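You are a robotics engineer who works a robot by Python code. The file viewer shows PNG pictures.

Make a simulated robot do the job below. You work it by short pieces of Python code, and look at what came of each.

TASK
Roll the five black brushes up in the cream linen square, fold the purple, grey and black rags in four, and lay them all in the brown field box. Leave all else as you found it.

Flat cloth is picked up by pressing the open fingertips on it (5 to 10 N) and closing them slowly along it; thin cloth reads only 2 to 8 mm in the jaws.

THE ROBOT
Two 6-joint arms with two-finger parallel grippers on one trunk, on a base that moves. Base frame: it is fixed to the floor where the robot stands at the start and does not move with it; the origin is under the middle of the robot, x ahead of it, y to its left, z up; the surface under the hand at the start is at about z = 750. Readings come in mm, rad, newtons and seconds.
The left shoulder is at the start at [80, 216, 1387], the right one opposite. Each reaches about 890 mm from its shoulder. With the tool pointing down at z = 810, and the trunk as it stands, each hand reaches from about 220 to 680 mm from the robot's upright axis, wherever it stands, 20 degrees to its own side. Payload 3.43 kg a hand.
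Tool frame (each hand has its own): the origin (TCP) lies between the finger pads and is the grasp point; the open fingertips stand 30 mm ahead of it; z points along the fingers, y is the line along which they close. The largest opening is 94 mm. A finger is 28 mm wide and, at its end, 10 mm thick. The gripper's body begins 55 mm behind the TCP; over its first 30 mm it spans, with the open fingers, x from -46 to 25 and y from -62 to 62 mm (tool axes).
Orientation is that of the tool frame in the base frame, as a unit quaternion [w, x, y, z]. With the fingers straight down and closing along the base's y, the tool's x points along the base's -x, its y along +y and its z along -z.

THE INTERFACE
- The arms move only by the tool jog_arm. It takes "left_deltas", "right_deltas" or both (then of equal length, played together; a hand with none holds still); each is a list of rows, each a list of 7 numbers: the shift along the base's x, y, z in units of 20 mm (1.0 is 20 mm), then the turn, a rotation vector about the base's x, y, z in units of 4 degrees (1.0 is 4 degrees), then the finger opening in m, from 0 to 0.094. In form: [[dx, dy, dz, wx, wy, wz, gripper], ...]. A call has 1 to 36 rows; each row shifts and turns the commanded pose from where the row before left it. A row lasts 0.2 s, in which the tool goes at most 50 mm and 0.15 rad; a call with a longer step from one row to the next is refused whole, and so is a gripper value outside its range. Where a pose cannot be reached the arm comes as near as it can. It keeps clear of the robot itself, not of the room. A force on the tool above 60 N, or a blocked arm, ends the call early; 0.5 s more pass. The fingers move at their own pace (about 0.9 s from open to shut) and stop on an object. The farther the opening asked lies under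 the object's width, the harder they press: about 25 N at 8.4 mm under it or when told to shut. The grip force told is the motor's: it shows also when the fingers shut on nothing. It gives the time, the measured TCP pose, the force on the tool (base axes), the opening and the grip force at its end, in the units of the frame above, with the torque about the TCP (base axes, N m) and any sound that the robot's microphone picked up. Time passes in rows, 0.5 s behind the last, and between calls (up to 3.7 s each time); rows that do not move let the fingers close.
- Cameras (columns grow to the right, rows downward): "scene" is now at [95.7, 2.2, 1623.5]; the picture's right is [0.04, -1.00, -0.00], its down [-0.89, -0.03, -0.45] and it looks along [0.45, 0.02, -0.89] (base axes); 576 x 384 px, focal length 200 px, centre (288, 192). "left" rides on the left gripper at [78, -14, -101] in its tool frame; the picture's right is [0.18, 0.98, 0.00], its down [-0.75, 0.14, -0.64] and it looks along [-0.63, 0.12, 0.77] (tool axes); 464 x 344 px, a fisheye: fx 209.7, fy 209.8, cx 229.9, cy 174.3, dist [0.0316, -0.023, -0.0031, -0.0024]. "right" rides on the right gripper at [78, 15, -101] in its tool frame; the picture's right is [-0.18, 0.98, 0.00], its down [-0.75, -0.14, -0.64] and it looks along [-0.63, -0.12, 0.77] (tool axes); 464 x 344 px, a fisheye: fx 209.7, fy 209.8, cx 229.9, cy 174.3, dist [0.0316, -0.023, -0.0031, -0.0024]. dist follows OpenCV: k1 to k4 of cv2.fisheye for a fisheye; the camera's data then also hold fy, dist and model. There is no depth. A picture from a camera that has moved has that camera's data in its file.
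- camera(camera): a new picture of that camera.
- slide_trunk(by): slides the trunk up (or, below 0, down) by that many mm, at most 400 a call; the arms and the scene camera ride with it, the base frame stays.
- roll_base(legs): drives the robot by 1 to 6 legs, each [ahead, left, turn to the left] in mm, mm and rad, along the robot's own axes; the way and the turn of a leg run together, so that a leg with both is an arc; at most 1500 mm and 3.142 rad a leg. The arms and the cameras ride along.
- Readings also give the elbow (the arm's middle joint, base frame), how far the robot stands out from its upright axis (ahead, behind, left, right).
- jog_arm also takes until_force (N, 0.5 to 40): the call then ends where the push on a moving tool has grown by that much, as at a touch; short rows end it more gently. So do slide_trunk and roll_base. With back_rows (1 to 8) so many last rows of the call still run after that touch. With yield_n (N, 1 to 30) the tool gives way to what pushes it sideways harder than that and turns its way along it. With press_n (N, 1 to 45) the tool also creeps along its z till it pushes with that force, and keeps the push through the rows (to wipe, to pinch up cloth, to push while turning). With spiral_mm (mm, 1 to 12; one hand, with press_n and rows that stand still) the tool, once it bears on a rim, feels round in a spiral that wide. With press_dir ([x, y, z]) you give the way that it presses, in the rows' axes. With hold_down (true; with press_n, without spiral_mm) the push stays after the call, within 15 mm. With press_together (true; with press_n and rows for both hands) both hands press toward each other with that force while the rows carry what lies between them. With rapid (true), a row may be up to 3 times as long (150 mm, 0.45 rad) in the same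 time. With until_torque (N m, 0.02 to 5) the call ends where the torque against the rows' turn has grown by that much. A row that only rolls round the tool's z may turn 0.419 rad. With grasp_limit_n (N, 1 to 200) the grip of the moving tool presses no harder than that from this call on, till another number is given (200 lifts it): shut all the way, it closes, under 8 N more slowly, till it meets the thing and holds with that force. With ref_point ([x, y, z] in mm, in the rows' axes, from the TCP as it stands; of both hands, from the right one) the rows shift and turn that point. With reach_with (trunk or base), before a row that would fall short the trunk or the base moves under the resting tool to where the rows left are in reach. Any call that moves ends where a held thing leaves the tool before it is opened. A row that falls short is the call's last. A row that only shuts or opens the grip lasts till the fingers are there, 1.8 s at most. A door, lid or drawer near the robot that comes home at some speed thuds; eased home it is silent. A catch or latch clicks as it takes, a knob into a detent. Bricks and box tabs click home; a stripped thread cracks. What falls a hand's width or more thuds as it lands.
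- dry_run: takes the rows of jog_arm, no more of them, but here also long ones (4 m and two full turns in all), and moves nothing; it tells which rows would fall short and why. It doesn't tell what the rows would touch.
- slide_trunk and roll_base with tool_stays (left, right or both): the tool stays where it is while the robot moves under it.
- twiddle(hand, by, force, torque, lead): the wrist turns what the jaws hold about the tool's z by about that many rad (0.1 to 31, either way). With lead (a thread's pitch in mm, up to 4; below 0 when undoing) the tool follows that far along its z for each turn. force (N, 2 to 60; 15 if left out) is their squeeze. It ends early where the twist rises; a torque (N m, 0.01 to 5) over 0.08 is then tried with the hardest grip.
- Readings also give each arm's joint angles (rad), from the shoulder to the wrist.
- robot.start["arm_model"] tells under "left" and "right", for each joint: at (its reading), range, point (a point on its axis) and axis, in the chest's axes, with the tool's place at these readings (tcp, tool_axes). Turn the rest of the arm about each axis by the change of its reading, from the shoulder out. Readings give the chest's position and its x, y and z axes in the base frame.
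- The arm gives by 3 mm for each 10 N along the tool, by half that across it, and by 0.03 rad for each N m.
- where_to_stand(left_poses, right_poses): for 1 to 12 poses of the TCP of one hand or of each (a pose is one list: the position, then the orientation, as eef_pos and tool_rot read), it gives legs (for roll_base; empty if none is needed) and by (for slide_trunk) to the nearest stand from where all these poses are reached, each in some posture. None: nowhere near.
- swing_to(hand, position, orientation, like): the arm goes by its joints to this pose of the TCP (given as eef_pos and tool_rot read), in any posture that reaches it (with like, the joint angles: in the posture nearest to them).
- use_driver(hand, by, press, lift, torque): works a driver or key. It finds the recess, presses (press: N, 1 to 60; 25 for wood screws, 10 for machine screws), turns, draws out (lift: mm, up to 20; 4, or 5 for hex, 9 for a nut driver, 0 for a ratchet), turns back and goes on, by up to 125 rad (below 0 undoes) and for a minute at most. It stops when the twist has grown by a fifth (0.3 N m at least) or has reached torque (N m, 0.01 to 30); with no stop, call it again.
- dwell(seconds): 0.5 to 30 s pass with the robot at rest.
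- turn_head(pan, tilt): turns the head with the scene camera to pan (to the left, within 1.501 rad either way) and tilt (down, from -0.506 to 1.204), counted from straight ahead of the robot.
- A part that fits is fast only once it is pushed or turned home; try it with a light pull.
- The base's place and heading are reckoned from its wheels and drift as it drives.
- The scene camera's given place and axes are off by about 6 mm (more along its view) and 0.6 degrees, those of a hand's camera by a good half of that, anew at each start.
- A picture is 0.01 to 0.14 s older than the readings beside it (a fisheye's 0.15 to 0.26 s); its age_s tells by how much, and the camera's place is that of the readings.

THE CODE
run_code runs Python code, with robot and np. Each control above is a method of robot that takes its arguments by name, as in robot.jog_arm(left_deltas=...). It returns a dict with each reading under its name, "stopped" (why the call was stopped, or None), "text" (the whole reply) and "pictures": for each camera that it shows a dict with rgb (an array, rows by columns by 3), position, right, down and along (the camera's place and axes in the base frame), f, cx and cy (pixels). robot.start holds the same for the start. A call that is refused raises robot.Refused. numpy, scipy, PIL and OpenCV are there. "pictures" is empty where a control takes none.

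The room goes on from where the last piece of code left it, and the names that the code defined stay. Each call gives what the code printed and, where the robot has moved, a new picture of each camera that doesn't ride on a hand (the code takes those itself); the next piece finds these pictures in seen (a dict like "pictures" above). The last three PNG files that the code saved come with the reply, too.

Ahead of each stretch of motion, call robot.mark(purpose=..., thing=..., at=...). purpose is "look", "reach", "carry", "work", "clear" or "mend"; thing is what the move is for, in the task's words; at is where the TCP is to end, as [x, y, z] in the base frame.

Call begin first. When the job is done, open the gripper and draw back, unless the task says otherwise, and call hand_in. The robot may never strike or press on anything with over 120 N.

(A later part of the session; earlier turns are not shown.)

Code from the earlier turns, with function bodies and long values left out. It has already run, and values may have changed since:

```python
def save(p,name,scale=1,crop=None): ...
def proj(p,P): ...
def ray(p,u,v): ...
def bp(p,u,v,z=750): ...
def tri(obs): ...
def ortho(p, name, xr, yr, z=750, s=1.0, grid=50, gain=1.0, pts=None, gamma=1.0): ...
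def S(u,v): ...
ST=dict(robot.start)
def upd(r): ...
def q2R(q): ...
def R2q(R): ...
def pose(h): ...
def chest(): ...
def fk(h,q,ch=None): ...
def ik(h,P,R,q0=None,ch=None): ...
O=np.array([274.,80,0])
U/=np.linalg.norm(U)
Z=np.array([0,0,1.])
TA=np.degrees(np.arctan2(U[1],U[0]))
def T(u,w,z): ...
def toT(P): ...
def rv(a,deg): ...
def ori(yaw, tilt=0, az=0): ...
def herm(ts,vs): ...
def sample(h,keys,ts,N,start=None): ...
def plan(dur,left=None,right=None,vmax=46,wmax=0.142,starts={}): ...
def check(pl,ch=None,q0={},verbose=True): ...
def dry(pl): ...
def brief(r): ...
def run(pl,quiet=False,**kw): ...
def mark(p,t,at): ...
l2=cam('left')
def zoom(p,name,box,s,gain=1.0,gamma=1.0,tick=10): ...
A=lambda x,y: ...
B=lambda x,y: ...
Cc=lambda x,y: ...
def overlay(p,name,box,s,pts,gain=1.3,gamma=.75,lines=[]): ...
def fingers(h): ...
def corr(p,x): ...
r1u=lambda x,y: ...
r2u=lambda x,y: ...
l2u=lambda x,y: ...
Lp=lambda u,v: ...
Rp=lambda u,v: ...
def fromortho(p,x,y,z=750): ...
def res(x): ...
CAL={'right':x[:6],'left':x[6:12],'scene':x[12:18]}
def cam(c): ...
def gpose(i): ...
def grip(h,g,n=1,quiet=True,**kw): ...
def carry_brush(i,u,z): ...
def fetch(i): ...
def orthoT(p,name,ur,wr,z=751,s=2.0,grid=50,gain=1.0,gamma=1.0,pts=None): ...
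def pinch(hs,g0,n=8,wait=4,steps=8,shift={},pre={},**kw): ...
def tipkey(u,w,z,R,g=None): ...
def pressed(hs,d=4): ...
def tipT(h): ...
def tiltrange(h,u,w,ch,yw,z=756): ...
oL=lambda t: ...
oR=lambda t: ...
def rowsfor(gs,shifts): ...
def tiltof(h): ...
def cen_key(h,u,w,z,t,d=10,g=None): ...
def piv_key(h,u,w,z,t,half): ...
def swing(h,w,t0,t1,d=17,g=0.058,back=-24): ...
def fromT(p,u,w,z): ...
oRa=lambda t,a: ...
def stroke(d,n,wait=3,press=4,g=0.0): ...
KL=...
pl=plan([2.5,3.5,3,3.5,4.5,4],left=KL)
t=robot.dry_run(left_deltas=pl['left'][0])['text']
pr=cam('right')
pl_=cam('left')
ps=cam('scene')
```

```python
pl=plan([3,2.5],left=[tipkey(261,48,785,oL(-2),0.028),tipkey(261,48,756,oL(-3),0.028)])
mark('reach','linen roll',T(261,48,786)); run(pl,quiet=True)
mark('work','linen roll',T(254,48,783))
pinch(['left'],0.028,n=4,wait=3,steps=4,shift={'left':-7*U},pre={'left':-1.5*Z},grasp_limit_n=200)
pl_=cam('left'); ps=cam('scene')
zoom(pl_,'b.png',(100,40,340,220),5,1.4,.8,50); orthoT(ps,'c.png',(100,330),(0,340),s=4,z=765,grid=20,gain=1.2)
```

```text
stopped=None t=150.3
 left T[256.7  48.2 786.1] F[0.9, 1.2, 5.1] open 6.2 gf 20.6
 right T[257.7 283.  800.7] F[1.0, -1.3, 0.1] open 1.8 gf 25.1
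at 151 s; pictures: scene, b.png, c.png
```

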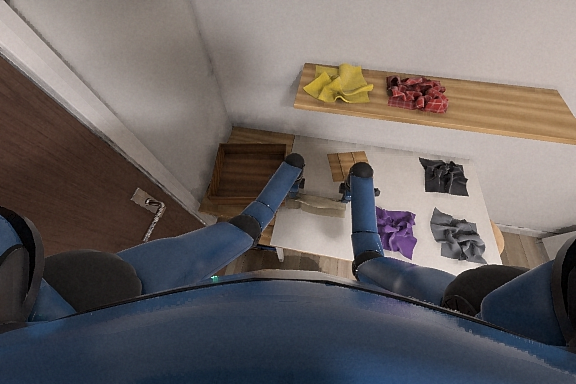

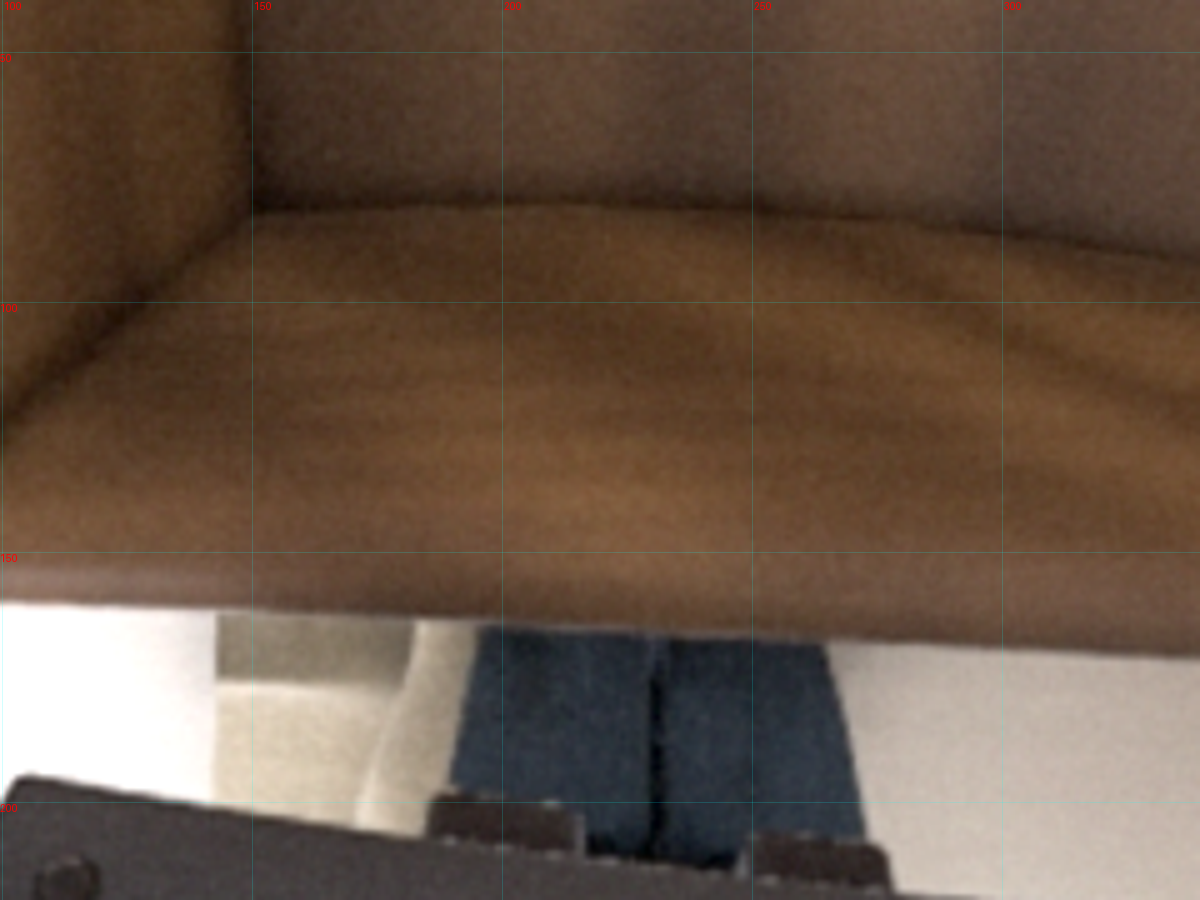

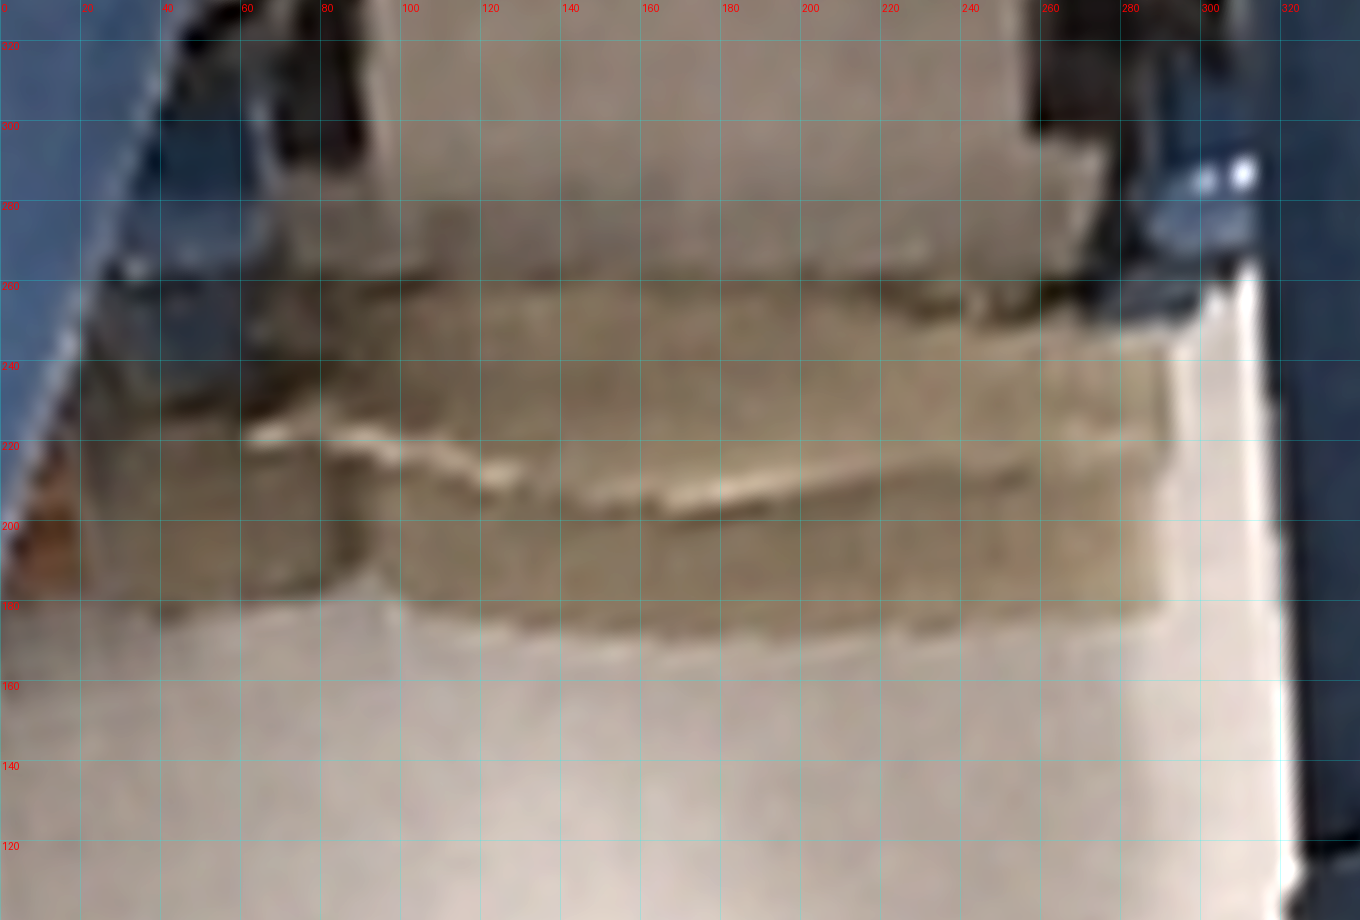

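```python
arc=[(243,786,8,2),(213,797,20,5),(183,788,33,8),(163,766,45,10)]
KL=[tipkey(u+2,48+dw-1,z-4,oL(t)) for u,z,t,dw in arc]; KL[-1]=tipkey(167,57,765,oL(45))
KR=[tipkey(u,283+dw+2,z,oR(t)) for u,z,t,dw in arc]
pl=plan([3.5,3,3,3.5],left=KL,right=KR,starts=pressed(['left'],2)); check(pl)
t=robot.dry_run(left_deltas=pl['left'][0],right_deltas=pl['right'][0])['text']; print(t); assert 'every row' in t
mark('work','linen roll',KR[-1][0]); run(pl); print(tipT('left'),tipT('right'))
pr=cam('right'); pl_=cam('left'); ps=cam('scene')
zoom(pr,'a.png',(110,40,380,220),4,1.3,.8,50); zoom(pl_,'b.png',(100,40,340,220),4,1.4,.8,50); orthoT(ps,'c.png',(80,310),(0,340),s=4,z=765,grid=20,gain=1.2)
```

```text
left rows 13 ikerr 0.0 shelf 122 elbow z 1003 maxdq 0.12 q5min 0.88 qend [-0.8  -0.22  0.    1.67 -0.6  -0.88 -0.66]
right rows 13 ikerr 0.0 shelf 115 elbow z 1003 maxdq 0.16 q5min 0.59 qend [-0.03 -0.53  0.    1.89 -0.21 -0.59 -1.27]
every row is in reach
stopped=None t=153.6
 left T[144.1  57.4 785.6] F[0.8, -1.3, 4.7] open 2.8 gf 25.3
 right T[141.8 294.1 787.7] F[2.3, -0.4, 2.2] open 1.8 gf 24.7
[165.32575437  57.4428843  764.35881629] [162.932107   294.00712368 766.41485338]
at 154 s; pictures: scene, a.png, b.png, c.png
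```

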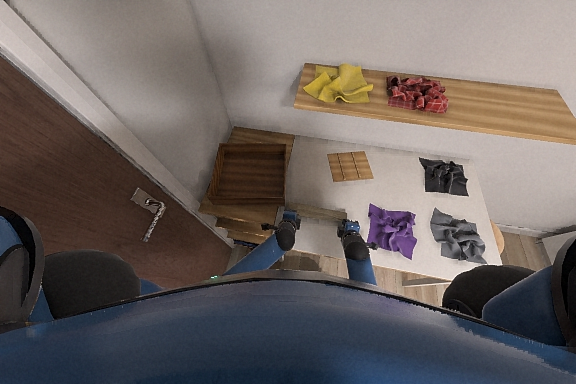

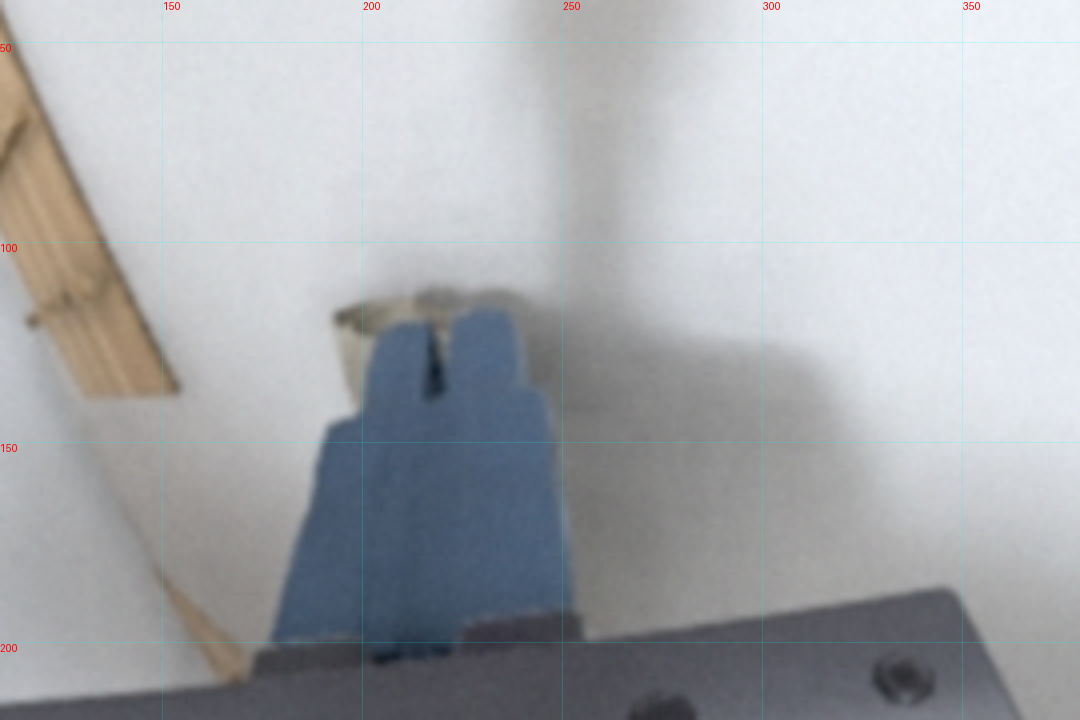

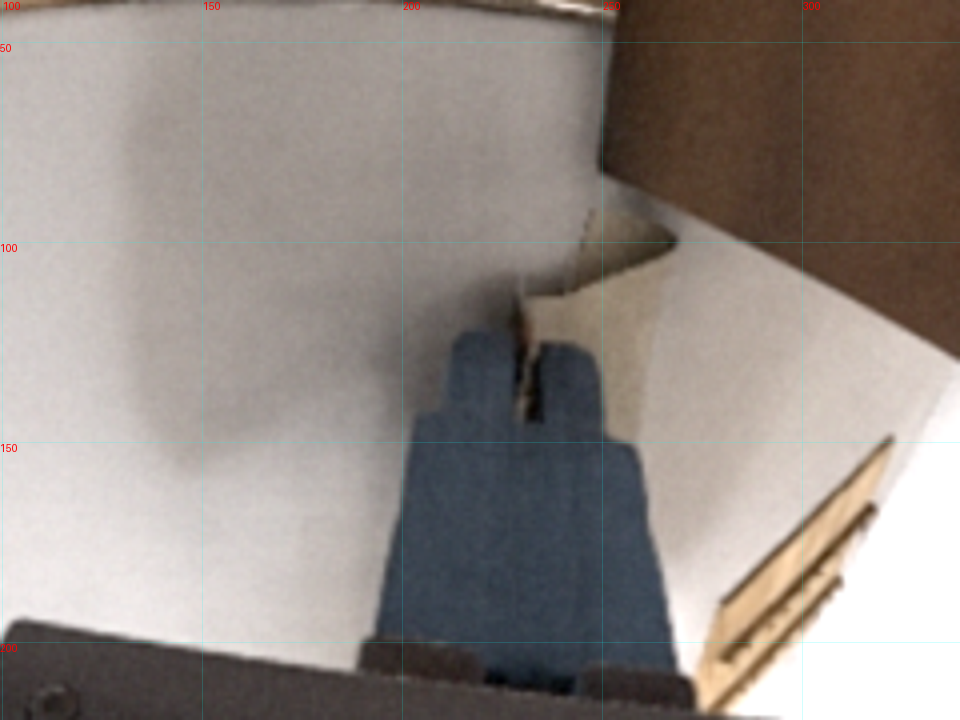

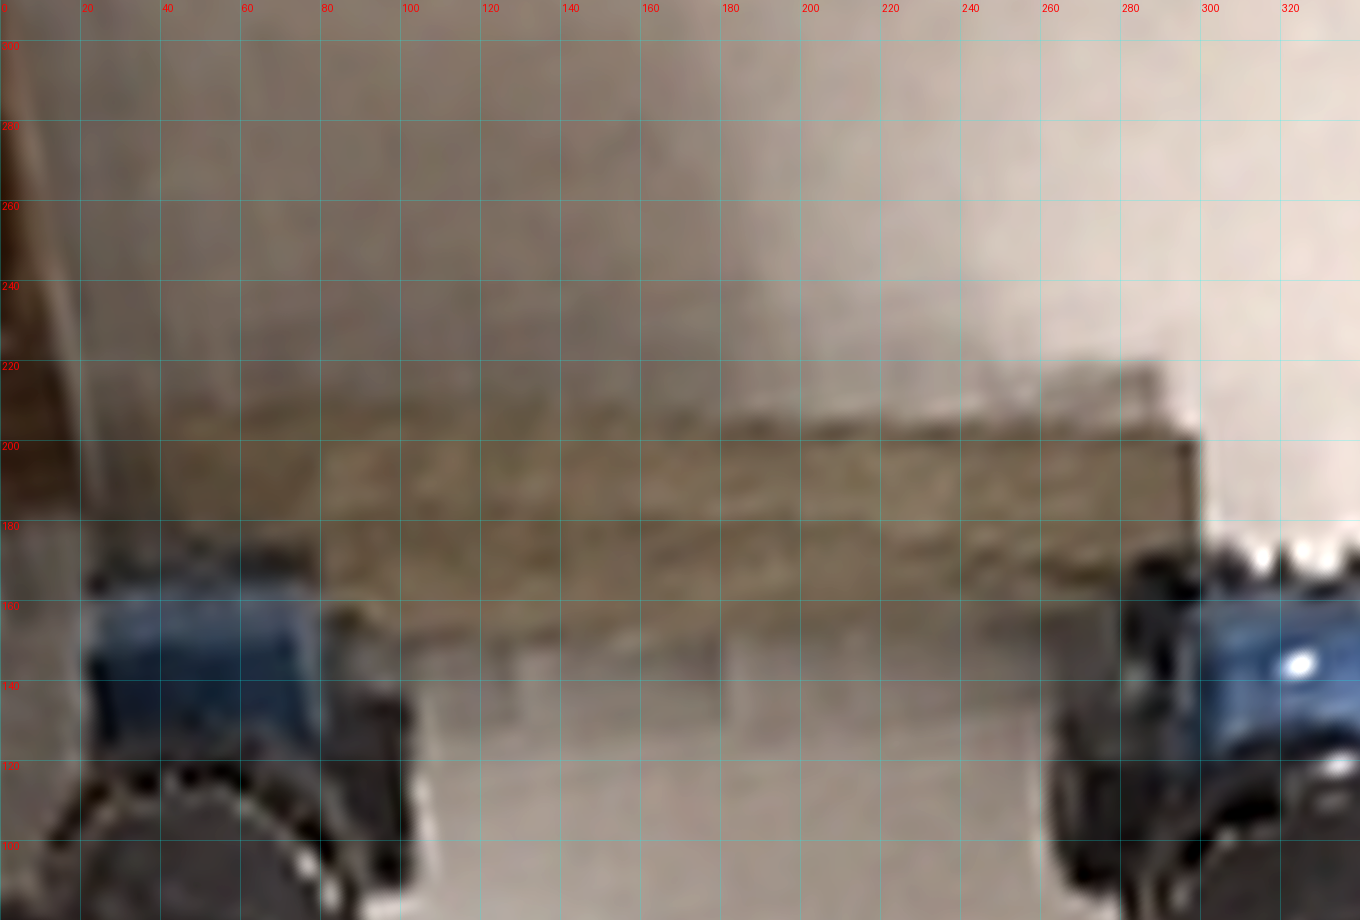

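```python
KL=[tipkey(165,57,768.5,oL(45),0.022),tipkey(146,60,790,oL(42),0.022),tipkey(140,80,860,ori(TA-55,28,TA),0.06)]
KR=[tipkey(163,294,769.5,oR(45),0.022),tipkey(143,298,791,oR(42),0.022),tipkey(135,345,862,ori(TA+55,28,TA),0.06)]
pl=plan([3,3,5],left=KL,right=KR); check(pl)
t=robot.dry_run(left_deltas=pl['left'][0],right_deltas=pl['right'][0])['text']; print(t); assert 'every row' in t
mark('clear','linen roll',KR[-1][0]); run(pl)
pr=cam('right'); pl_=cam('left'); ps=cam('scene')
save(pr,'a.png',2.3); save(pl_,'b.png',2.3); orthoT(ps,'c.png',(0,340),(0,700),s=2,z=762,grid=50,gain=1.2)
```

```text
left rows 15 ikerr 0.0 shelf 297 elbow z 1003 maxdq 0.1 q5min 0.88 qend [-0.8  -0.12  0.    2.01 -0.29 -1.5  -0.34]
right rows 15 ikerr 0.0 shelf 302 elbow z 1031 maxdq 0.13 q5min 0.59 qend [ 0.28 -0.5   0.    2.3   0.07 -1.32 -1.1 ]
every row is in reach
stopped=None t=157.5
 left T[126.8  79.5 885. ] F[-0.2, -0.9, -0.3] open 59.8 gf 0.1
 right T[120.9 345.6 887.7] F[-1.4, -0.5, -1.2] open 59.8 gf 0.0
at 157 s; pictures: scene, a.png, b.png, c.png
```

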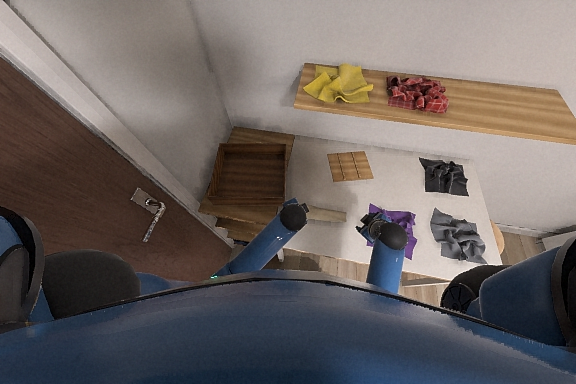

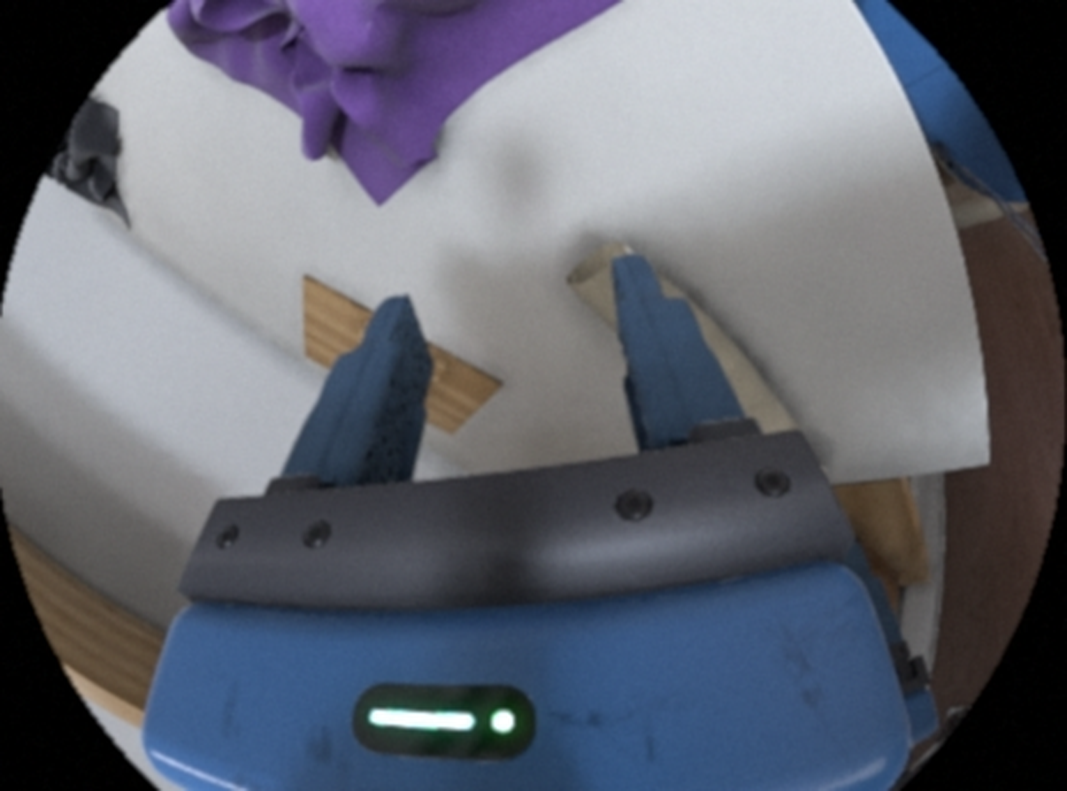

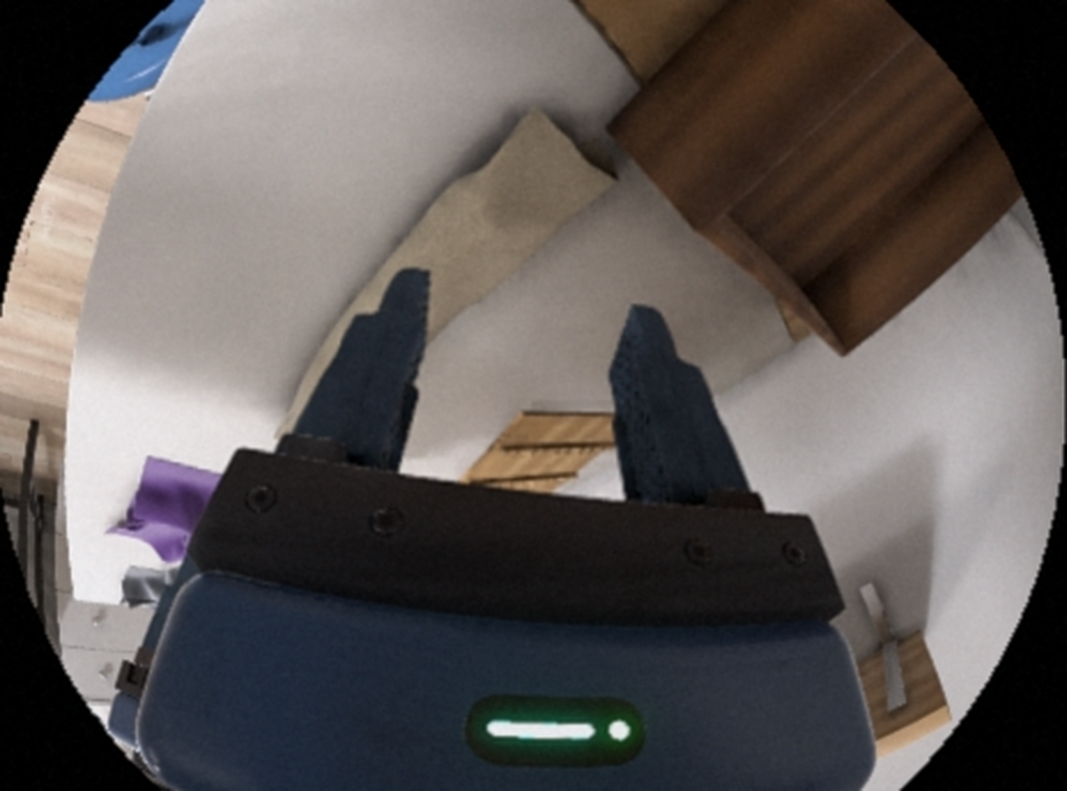

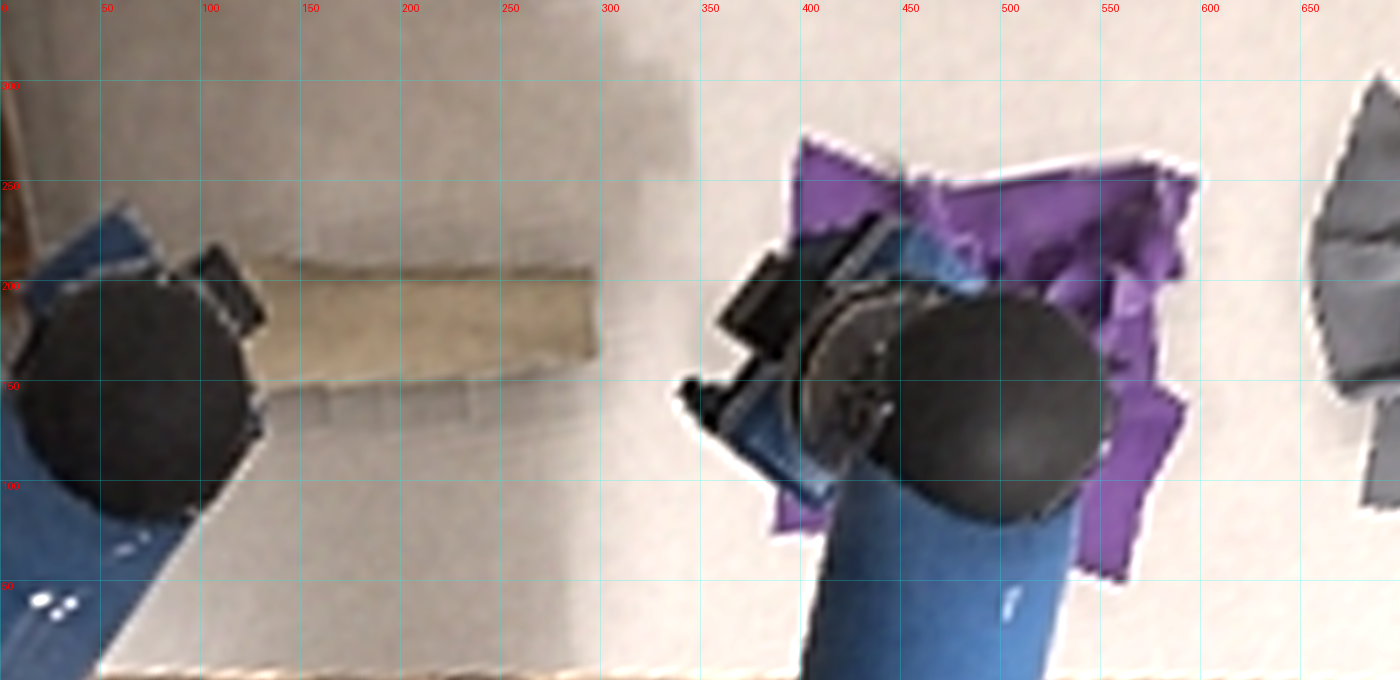

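```python
for u,v in[(35,420),(22,480),(45,500),(150,95),(90,100),(65,590)]: print(toT(bp(pl_,u/2.3,v/2.3,0)).round(), toT(bp(pl_,u/2.3,v/2.3,250)).round())
for u,v in[(18,480),(45,538),(135,553),(115,288),(50,245),(0,455)]: print('l2',toT(bp(corr(l2,CAL['left']),u/2,v/2,0)).round())
orthoT(pl_,'a.png',(-900,300),(0,2000),z=0,s=.6,grid=200); orthoT(corr(l2,CAL['left']),'b.png',(-900,300),(0,2000),z=0,s=.6,grid=200); zoom(ps,'c.png',(330,180,576,320),5,tick=1000)
print(ST['stands out'],ST['robot x, y, heading'],ST['head pan, tilt'])
```

```text
[-209. 1684.    0.] [-146. 1246.  250.]
[-309. 2205.    0.] [-219. 1630.  250.]
[-193. 2372.    0.] [-134. 1753.  250.]
[-71. 473.   0.] [-44. 354. 250.]
[-202.  524.    0.] [-141.  392.  250.]
[-163. 4080.    0.] [-112. 3011.  250.]
l2 [-1726.  1693.     0.]
l2 [-2084.  2475.    -0.]
l2 [-1241.  2498.     0.]
l2 [-470.  573.    0.]
l2 [-674.  409.    0.]
l2 [-1715.  1468.     0.]
[440.0, 330.0, 310.0, 340.0] [0.1, 3.4, -0.002] [0.035, 1.105]
at 157 s; pictures: a.png, b.png, c.png
```

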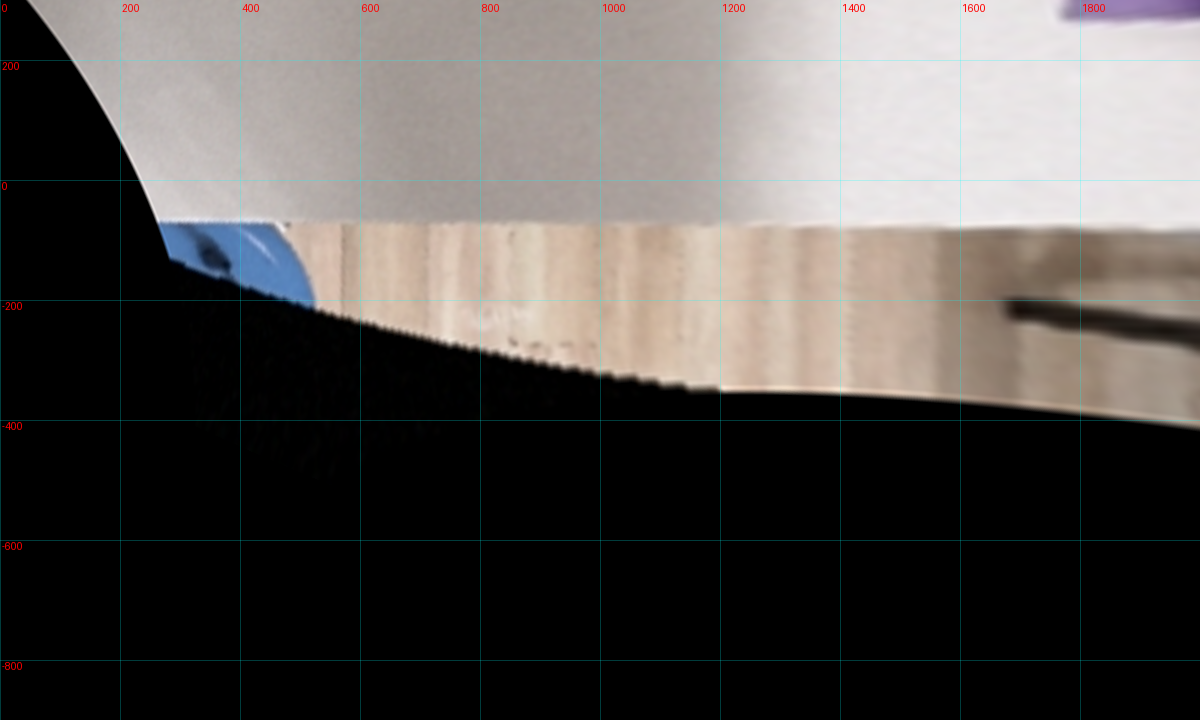

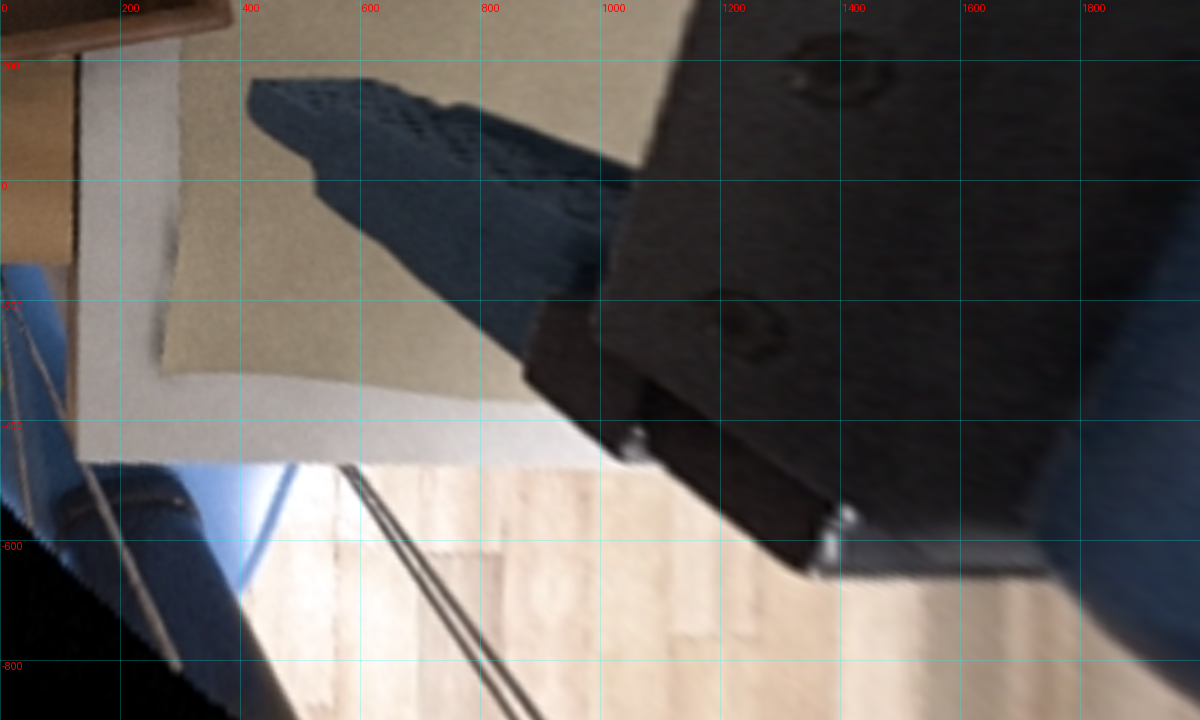

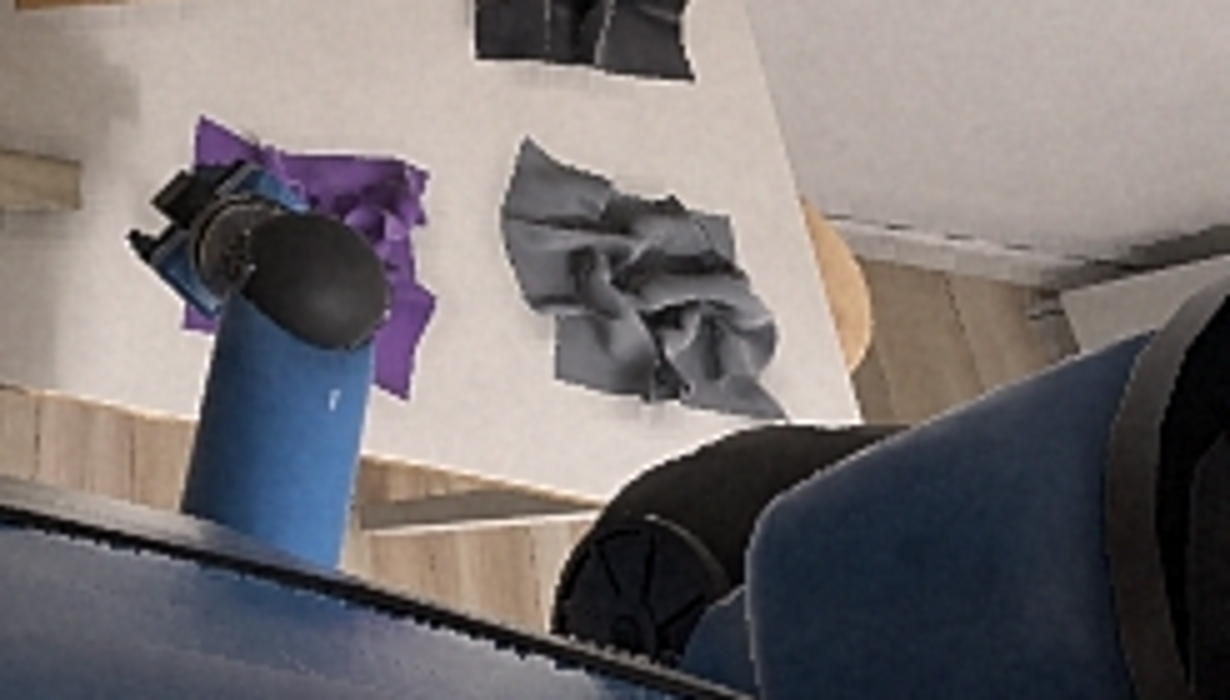

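```python
def leg_to(P,head):
    x,y,h=ST['robot x, y, heading']; d=np.array([P[0]-x,P[1]-y]); c,s=np.cos(h),np.sin(h)
    d=np.array([c*d[0]+s*d[1],-s*d[0]+c*d[1]]); th=np.radians(head)-h
    if abs(th)>1e-4:
        V=np.array([[np.sin(th),-(1-np.cos(th))],[1-np.cos(th),np.sin(th)]])/th; d=np.linalg.solve(V,d)
    return [float(d[0]),float(d[1]),float(th)]
leg=leg_to(T(-290,475,0),TA); print(leg)
mark('reach','purple rag',T(100,560,885))
r=upd(robot.roll_base(legs=[leg])); brief(r); print(ST['robot x, y, heading'],toT(ST['chest position']))
pr=cam('right'); pl_=cam('left'); ps=cam('scene')
orthoT(pr,'a.png',(0,340),(330,940),s=2.2,z=752,gain=1.3); orthoT(pl_,'b.png',(0,340),(330,940),s=2.2,z=752,gain=1.3); orthoT(ps,'c.png',(-30,620),(-30,1000),s=1.4,z=751,grid=50,gain=1.1)
```

```text
[-54.732176336524546, -357.89357354352035, -0.1394727864921576]
stopped=None t=160.5
 left T[ 96.1 491.2 885.1] F[0.1, -1.1, -1.6] open 59.8 gf 0.1
 right T[ 54.  754.2 888. ] F[-0.4, -1.0, 1.0] open 59.8 gf 0.0
[-78.4, -350.0, -0.142] [-291.61447035  475.16521409 1367.        ]
at 160 s; pictures: scene, a.png, b.png, c.png
```

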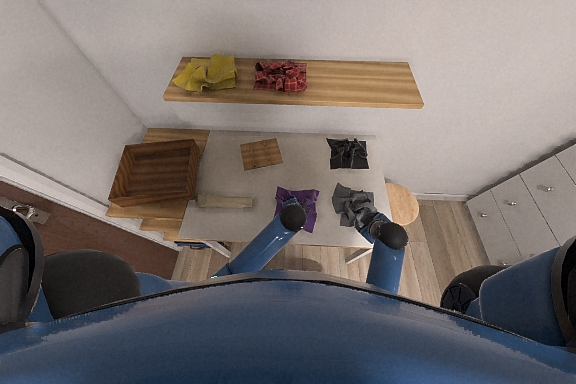

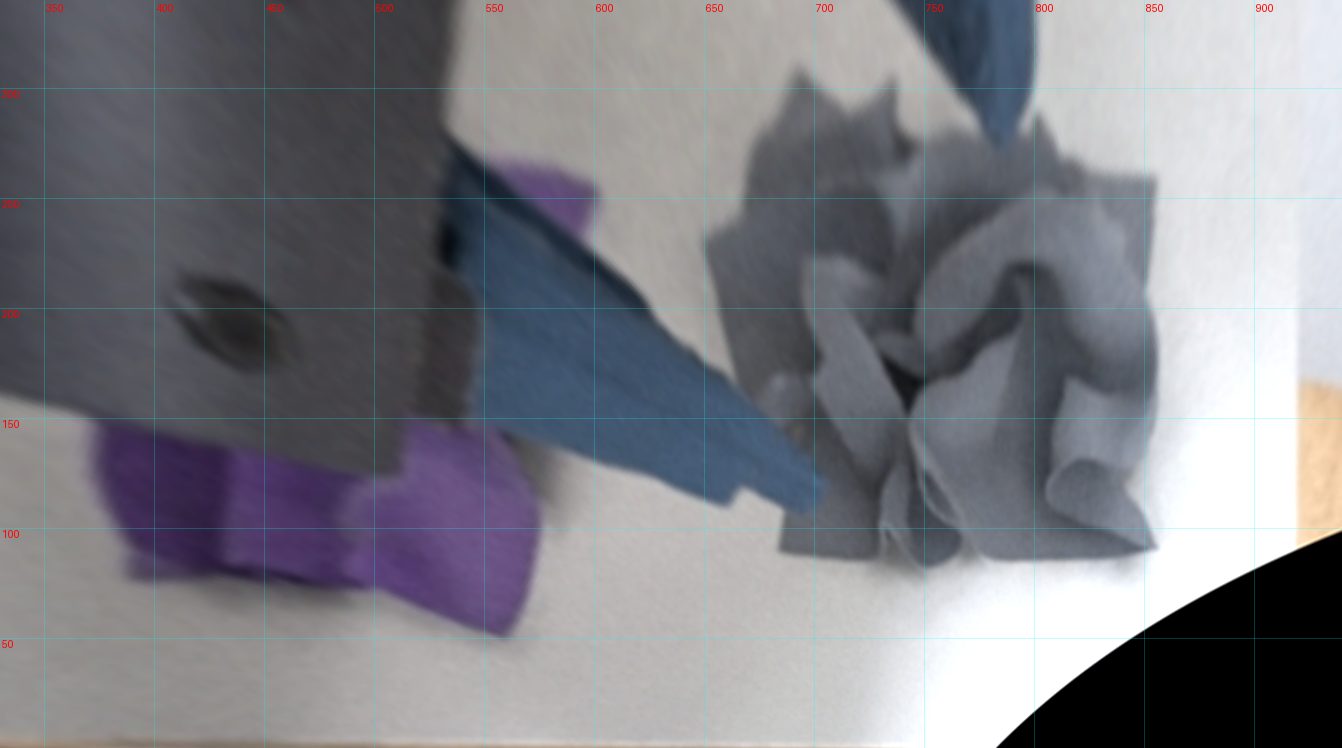

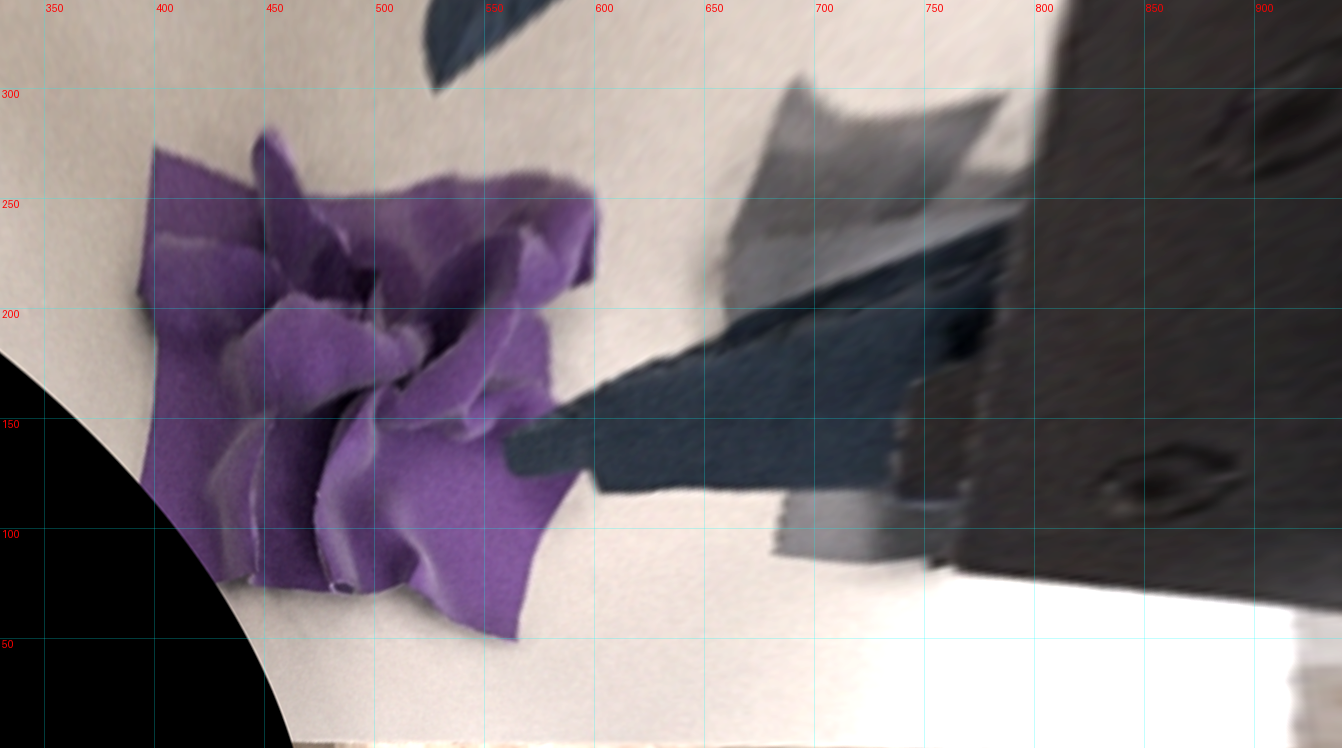

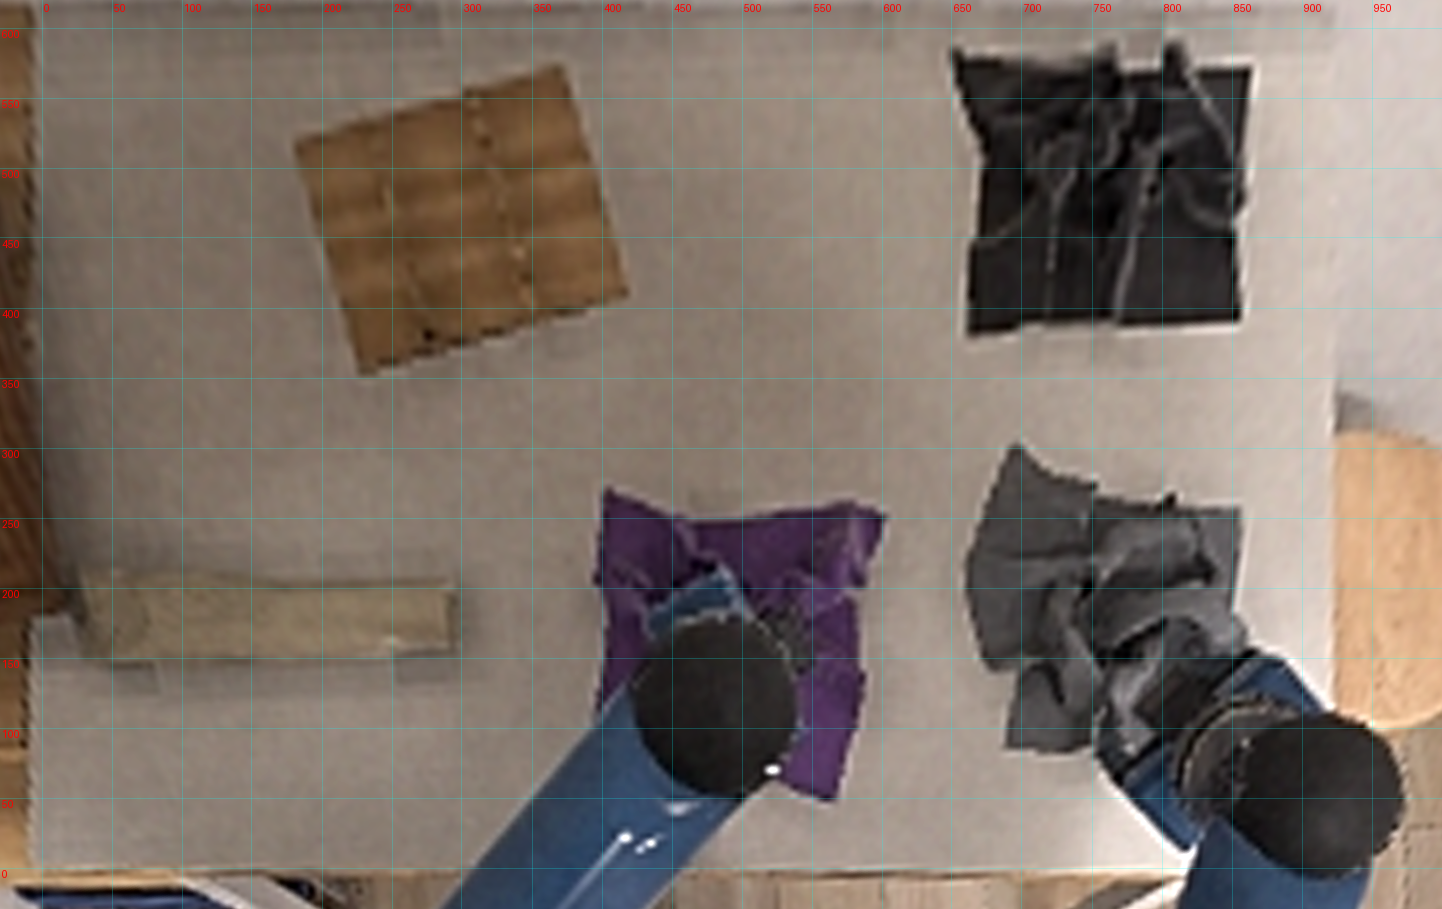

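```python
def oC(h,yaw=0,t=0,lean=1.2):
    # closing along w (turned by yaw), outer finger a little lower, fingers leaning forward by t
    s=-90 if h=='left' else 90
    return rv(np.cross(rv(Z,yaw)@U,Z),t)@ori(TA+yaw,lean,TA+yaw+s)
print(toT(O+oC('left')[:,2]*100),toT(O+oC('right',0,30)[:,2]*100))
KL=[tipkey(98,440,835,oC('left',-22,14),0.044),tipkey(85,406,790,oC('left',0,2),0.044),tipkey(85,405.5,766,oC('left'),0.044)]
KR=[tipkey(72,640,840,oC('right',18,14),0.044),tipkey(63,552,795,oC('right',-12,2),0.044),tipkey(63,548.5,766,oC('right',-12),0.044)]
pl=plan([5,5,2.5],left=KL,right=KR); check(pl)
t=robot.dry_run(left_deltas=pl['left'][0],right_deltas=pl['right'][0])['text']; print(t); assert 'every row' in t
mark('reach','purple rag',KR[-1][0]); run(pl); print(tipT('left'),tipT('right'))
pr=cam('right'); pl_=cam('left')
orthoT(pl_,'a.png',(30,150),(340,490),s=6,z=752,gain=1.3,grid=10); orthoT(pr,'b.png',(10,130),(470,620),s=6,z=752,gain=1.3,grid=10)
```

```text
[-4.82750118e-15  2.09424199e+00 -9.99780683e+01] [ 49.98903417  -2.09424199 -86.58354701]
left rows 19 ikerr 0.0 shelf 261 elbow z 1003 maxdq 0.09 q5min 1.5 qend [-0.44 -0.08  0.    1.76  0.02 -1.67  0.44]
right rows 19 ikerr 0.0 shelf 281 elbow z 1004 maxdq 0.15 q5min 1.32 qend [-0.46 -0.14  0.    1.82  0.02 -1.67  0.68]
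every row is in reach
stopped=None t=164.6
 left T[ 84.7 406.7 795.3] F[-0.6, 1.3, -1.4] open 43.7 gf 0.0
 right T[ 62.6 550.9 795.6] F[-0.9, -0.6, 0.2] open 43.7 gf 0.0
[ 84.6809603  407.38418326 765.30732607] [ 62.74319275 550.22144101 765.60750483]
at 165 s; pictures: scene, a.png, b.png
```

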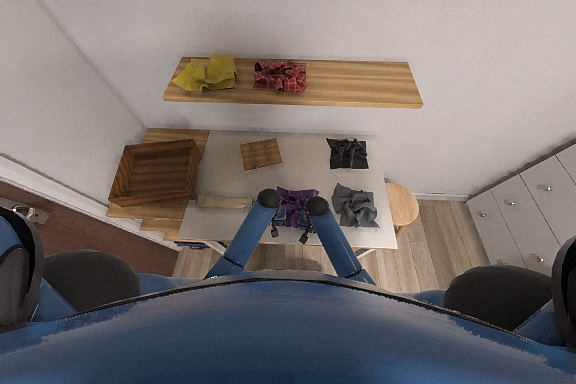

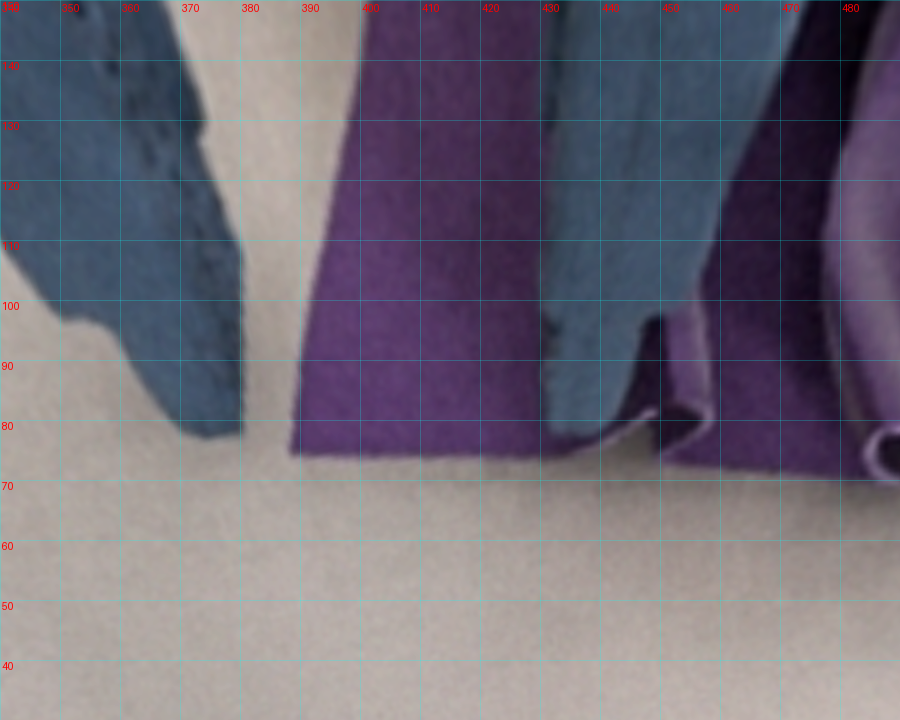

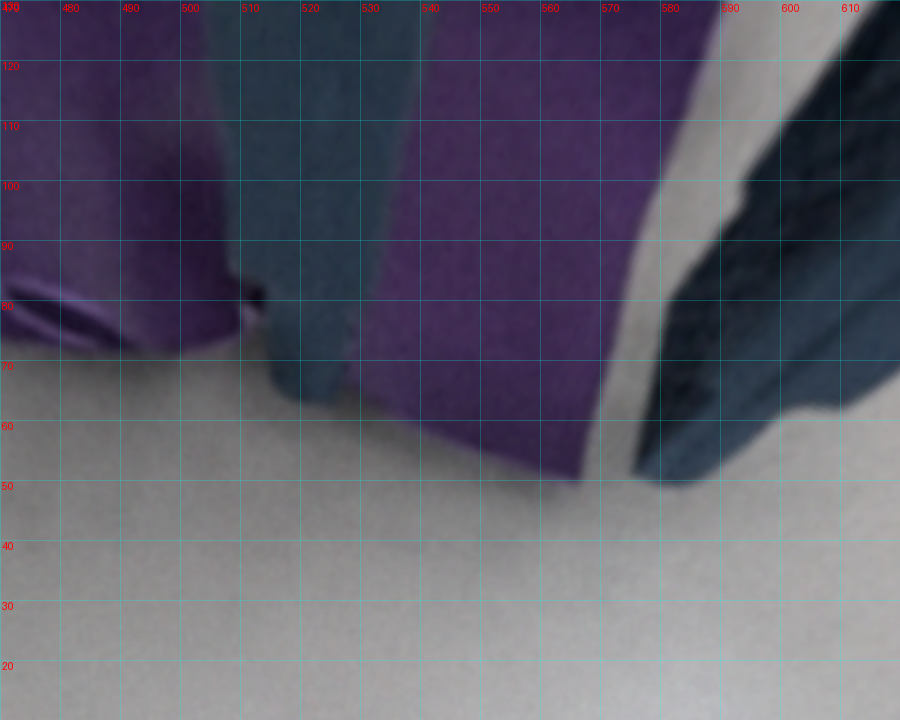

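```python
mark('reach','purple rag',T(63,550,781))
pinch(['left','right'],0.044,n=7,wait=5,steps=7,pre={'left':-12*Z,'right':-12*Z+2*U})
pr=cam('right'); pl_=cam('left')
zoom(pr,'b.png',(130,40,330,200),5,1.4,.8,50); zoom(pl_,'a.png',(130,40,330,200),5,1.4,.8,50)
```

```text
stopped=None t=173.7
 left T[ 85.1 407.6 781.4] F[1.3, 1.6, 4.3] open 6.9 gf 3.8
 right T[ 65.  550.  781.4] F[-1.2, 0.0, 7.2] open 6.7 gf 4.5
at 174 s; pictures: scene, b.png, a.png
```

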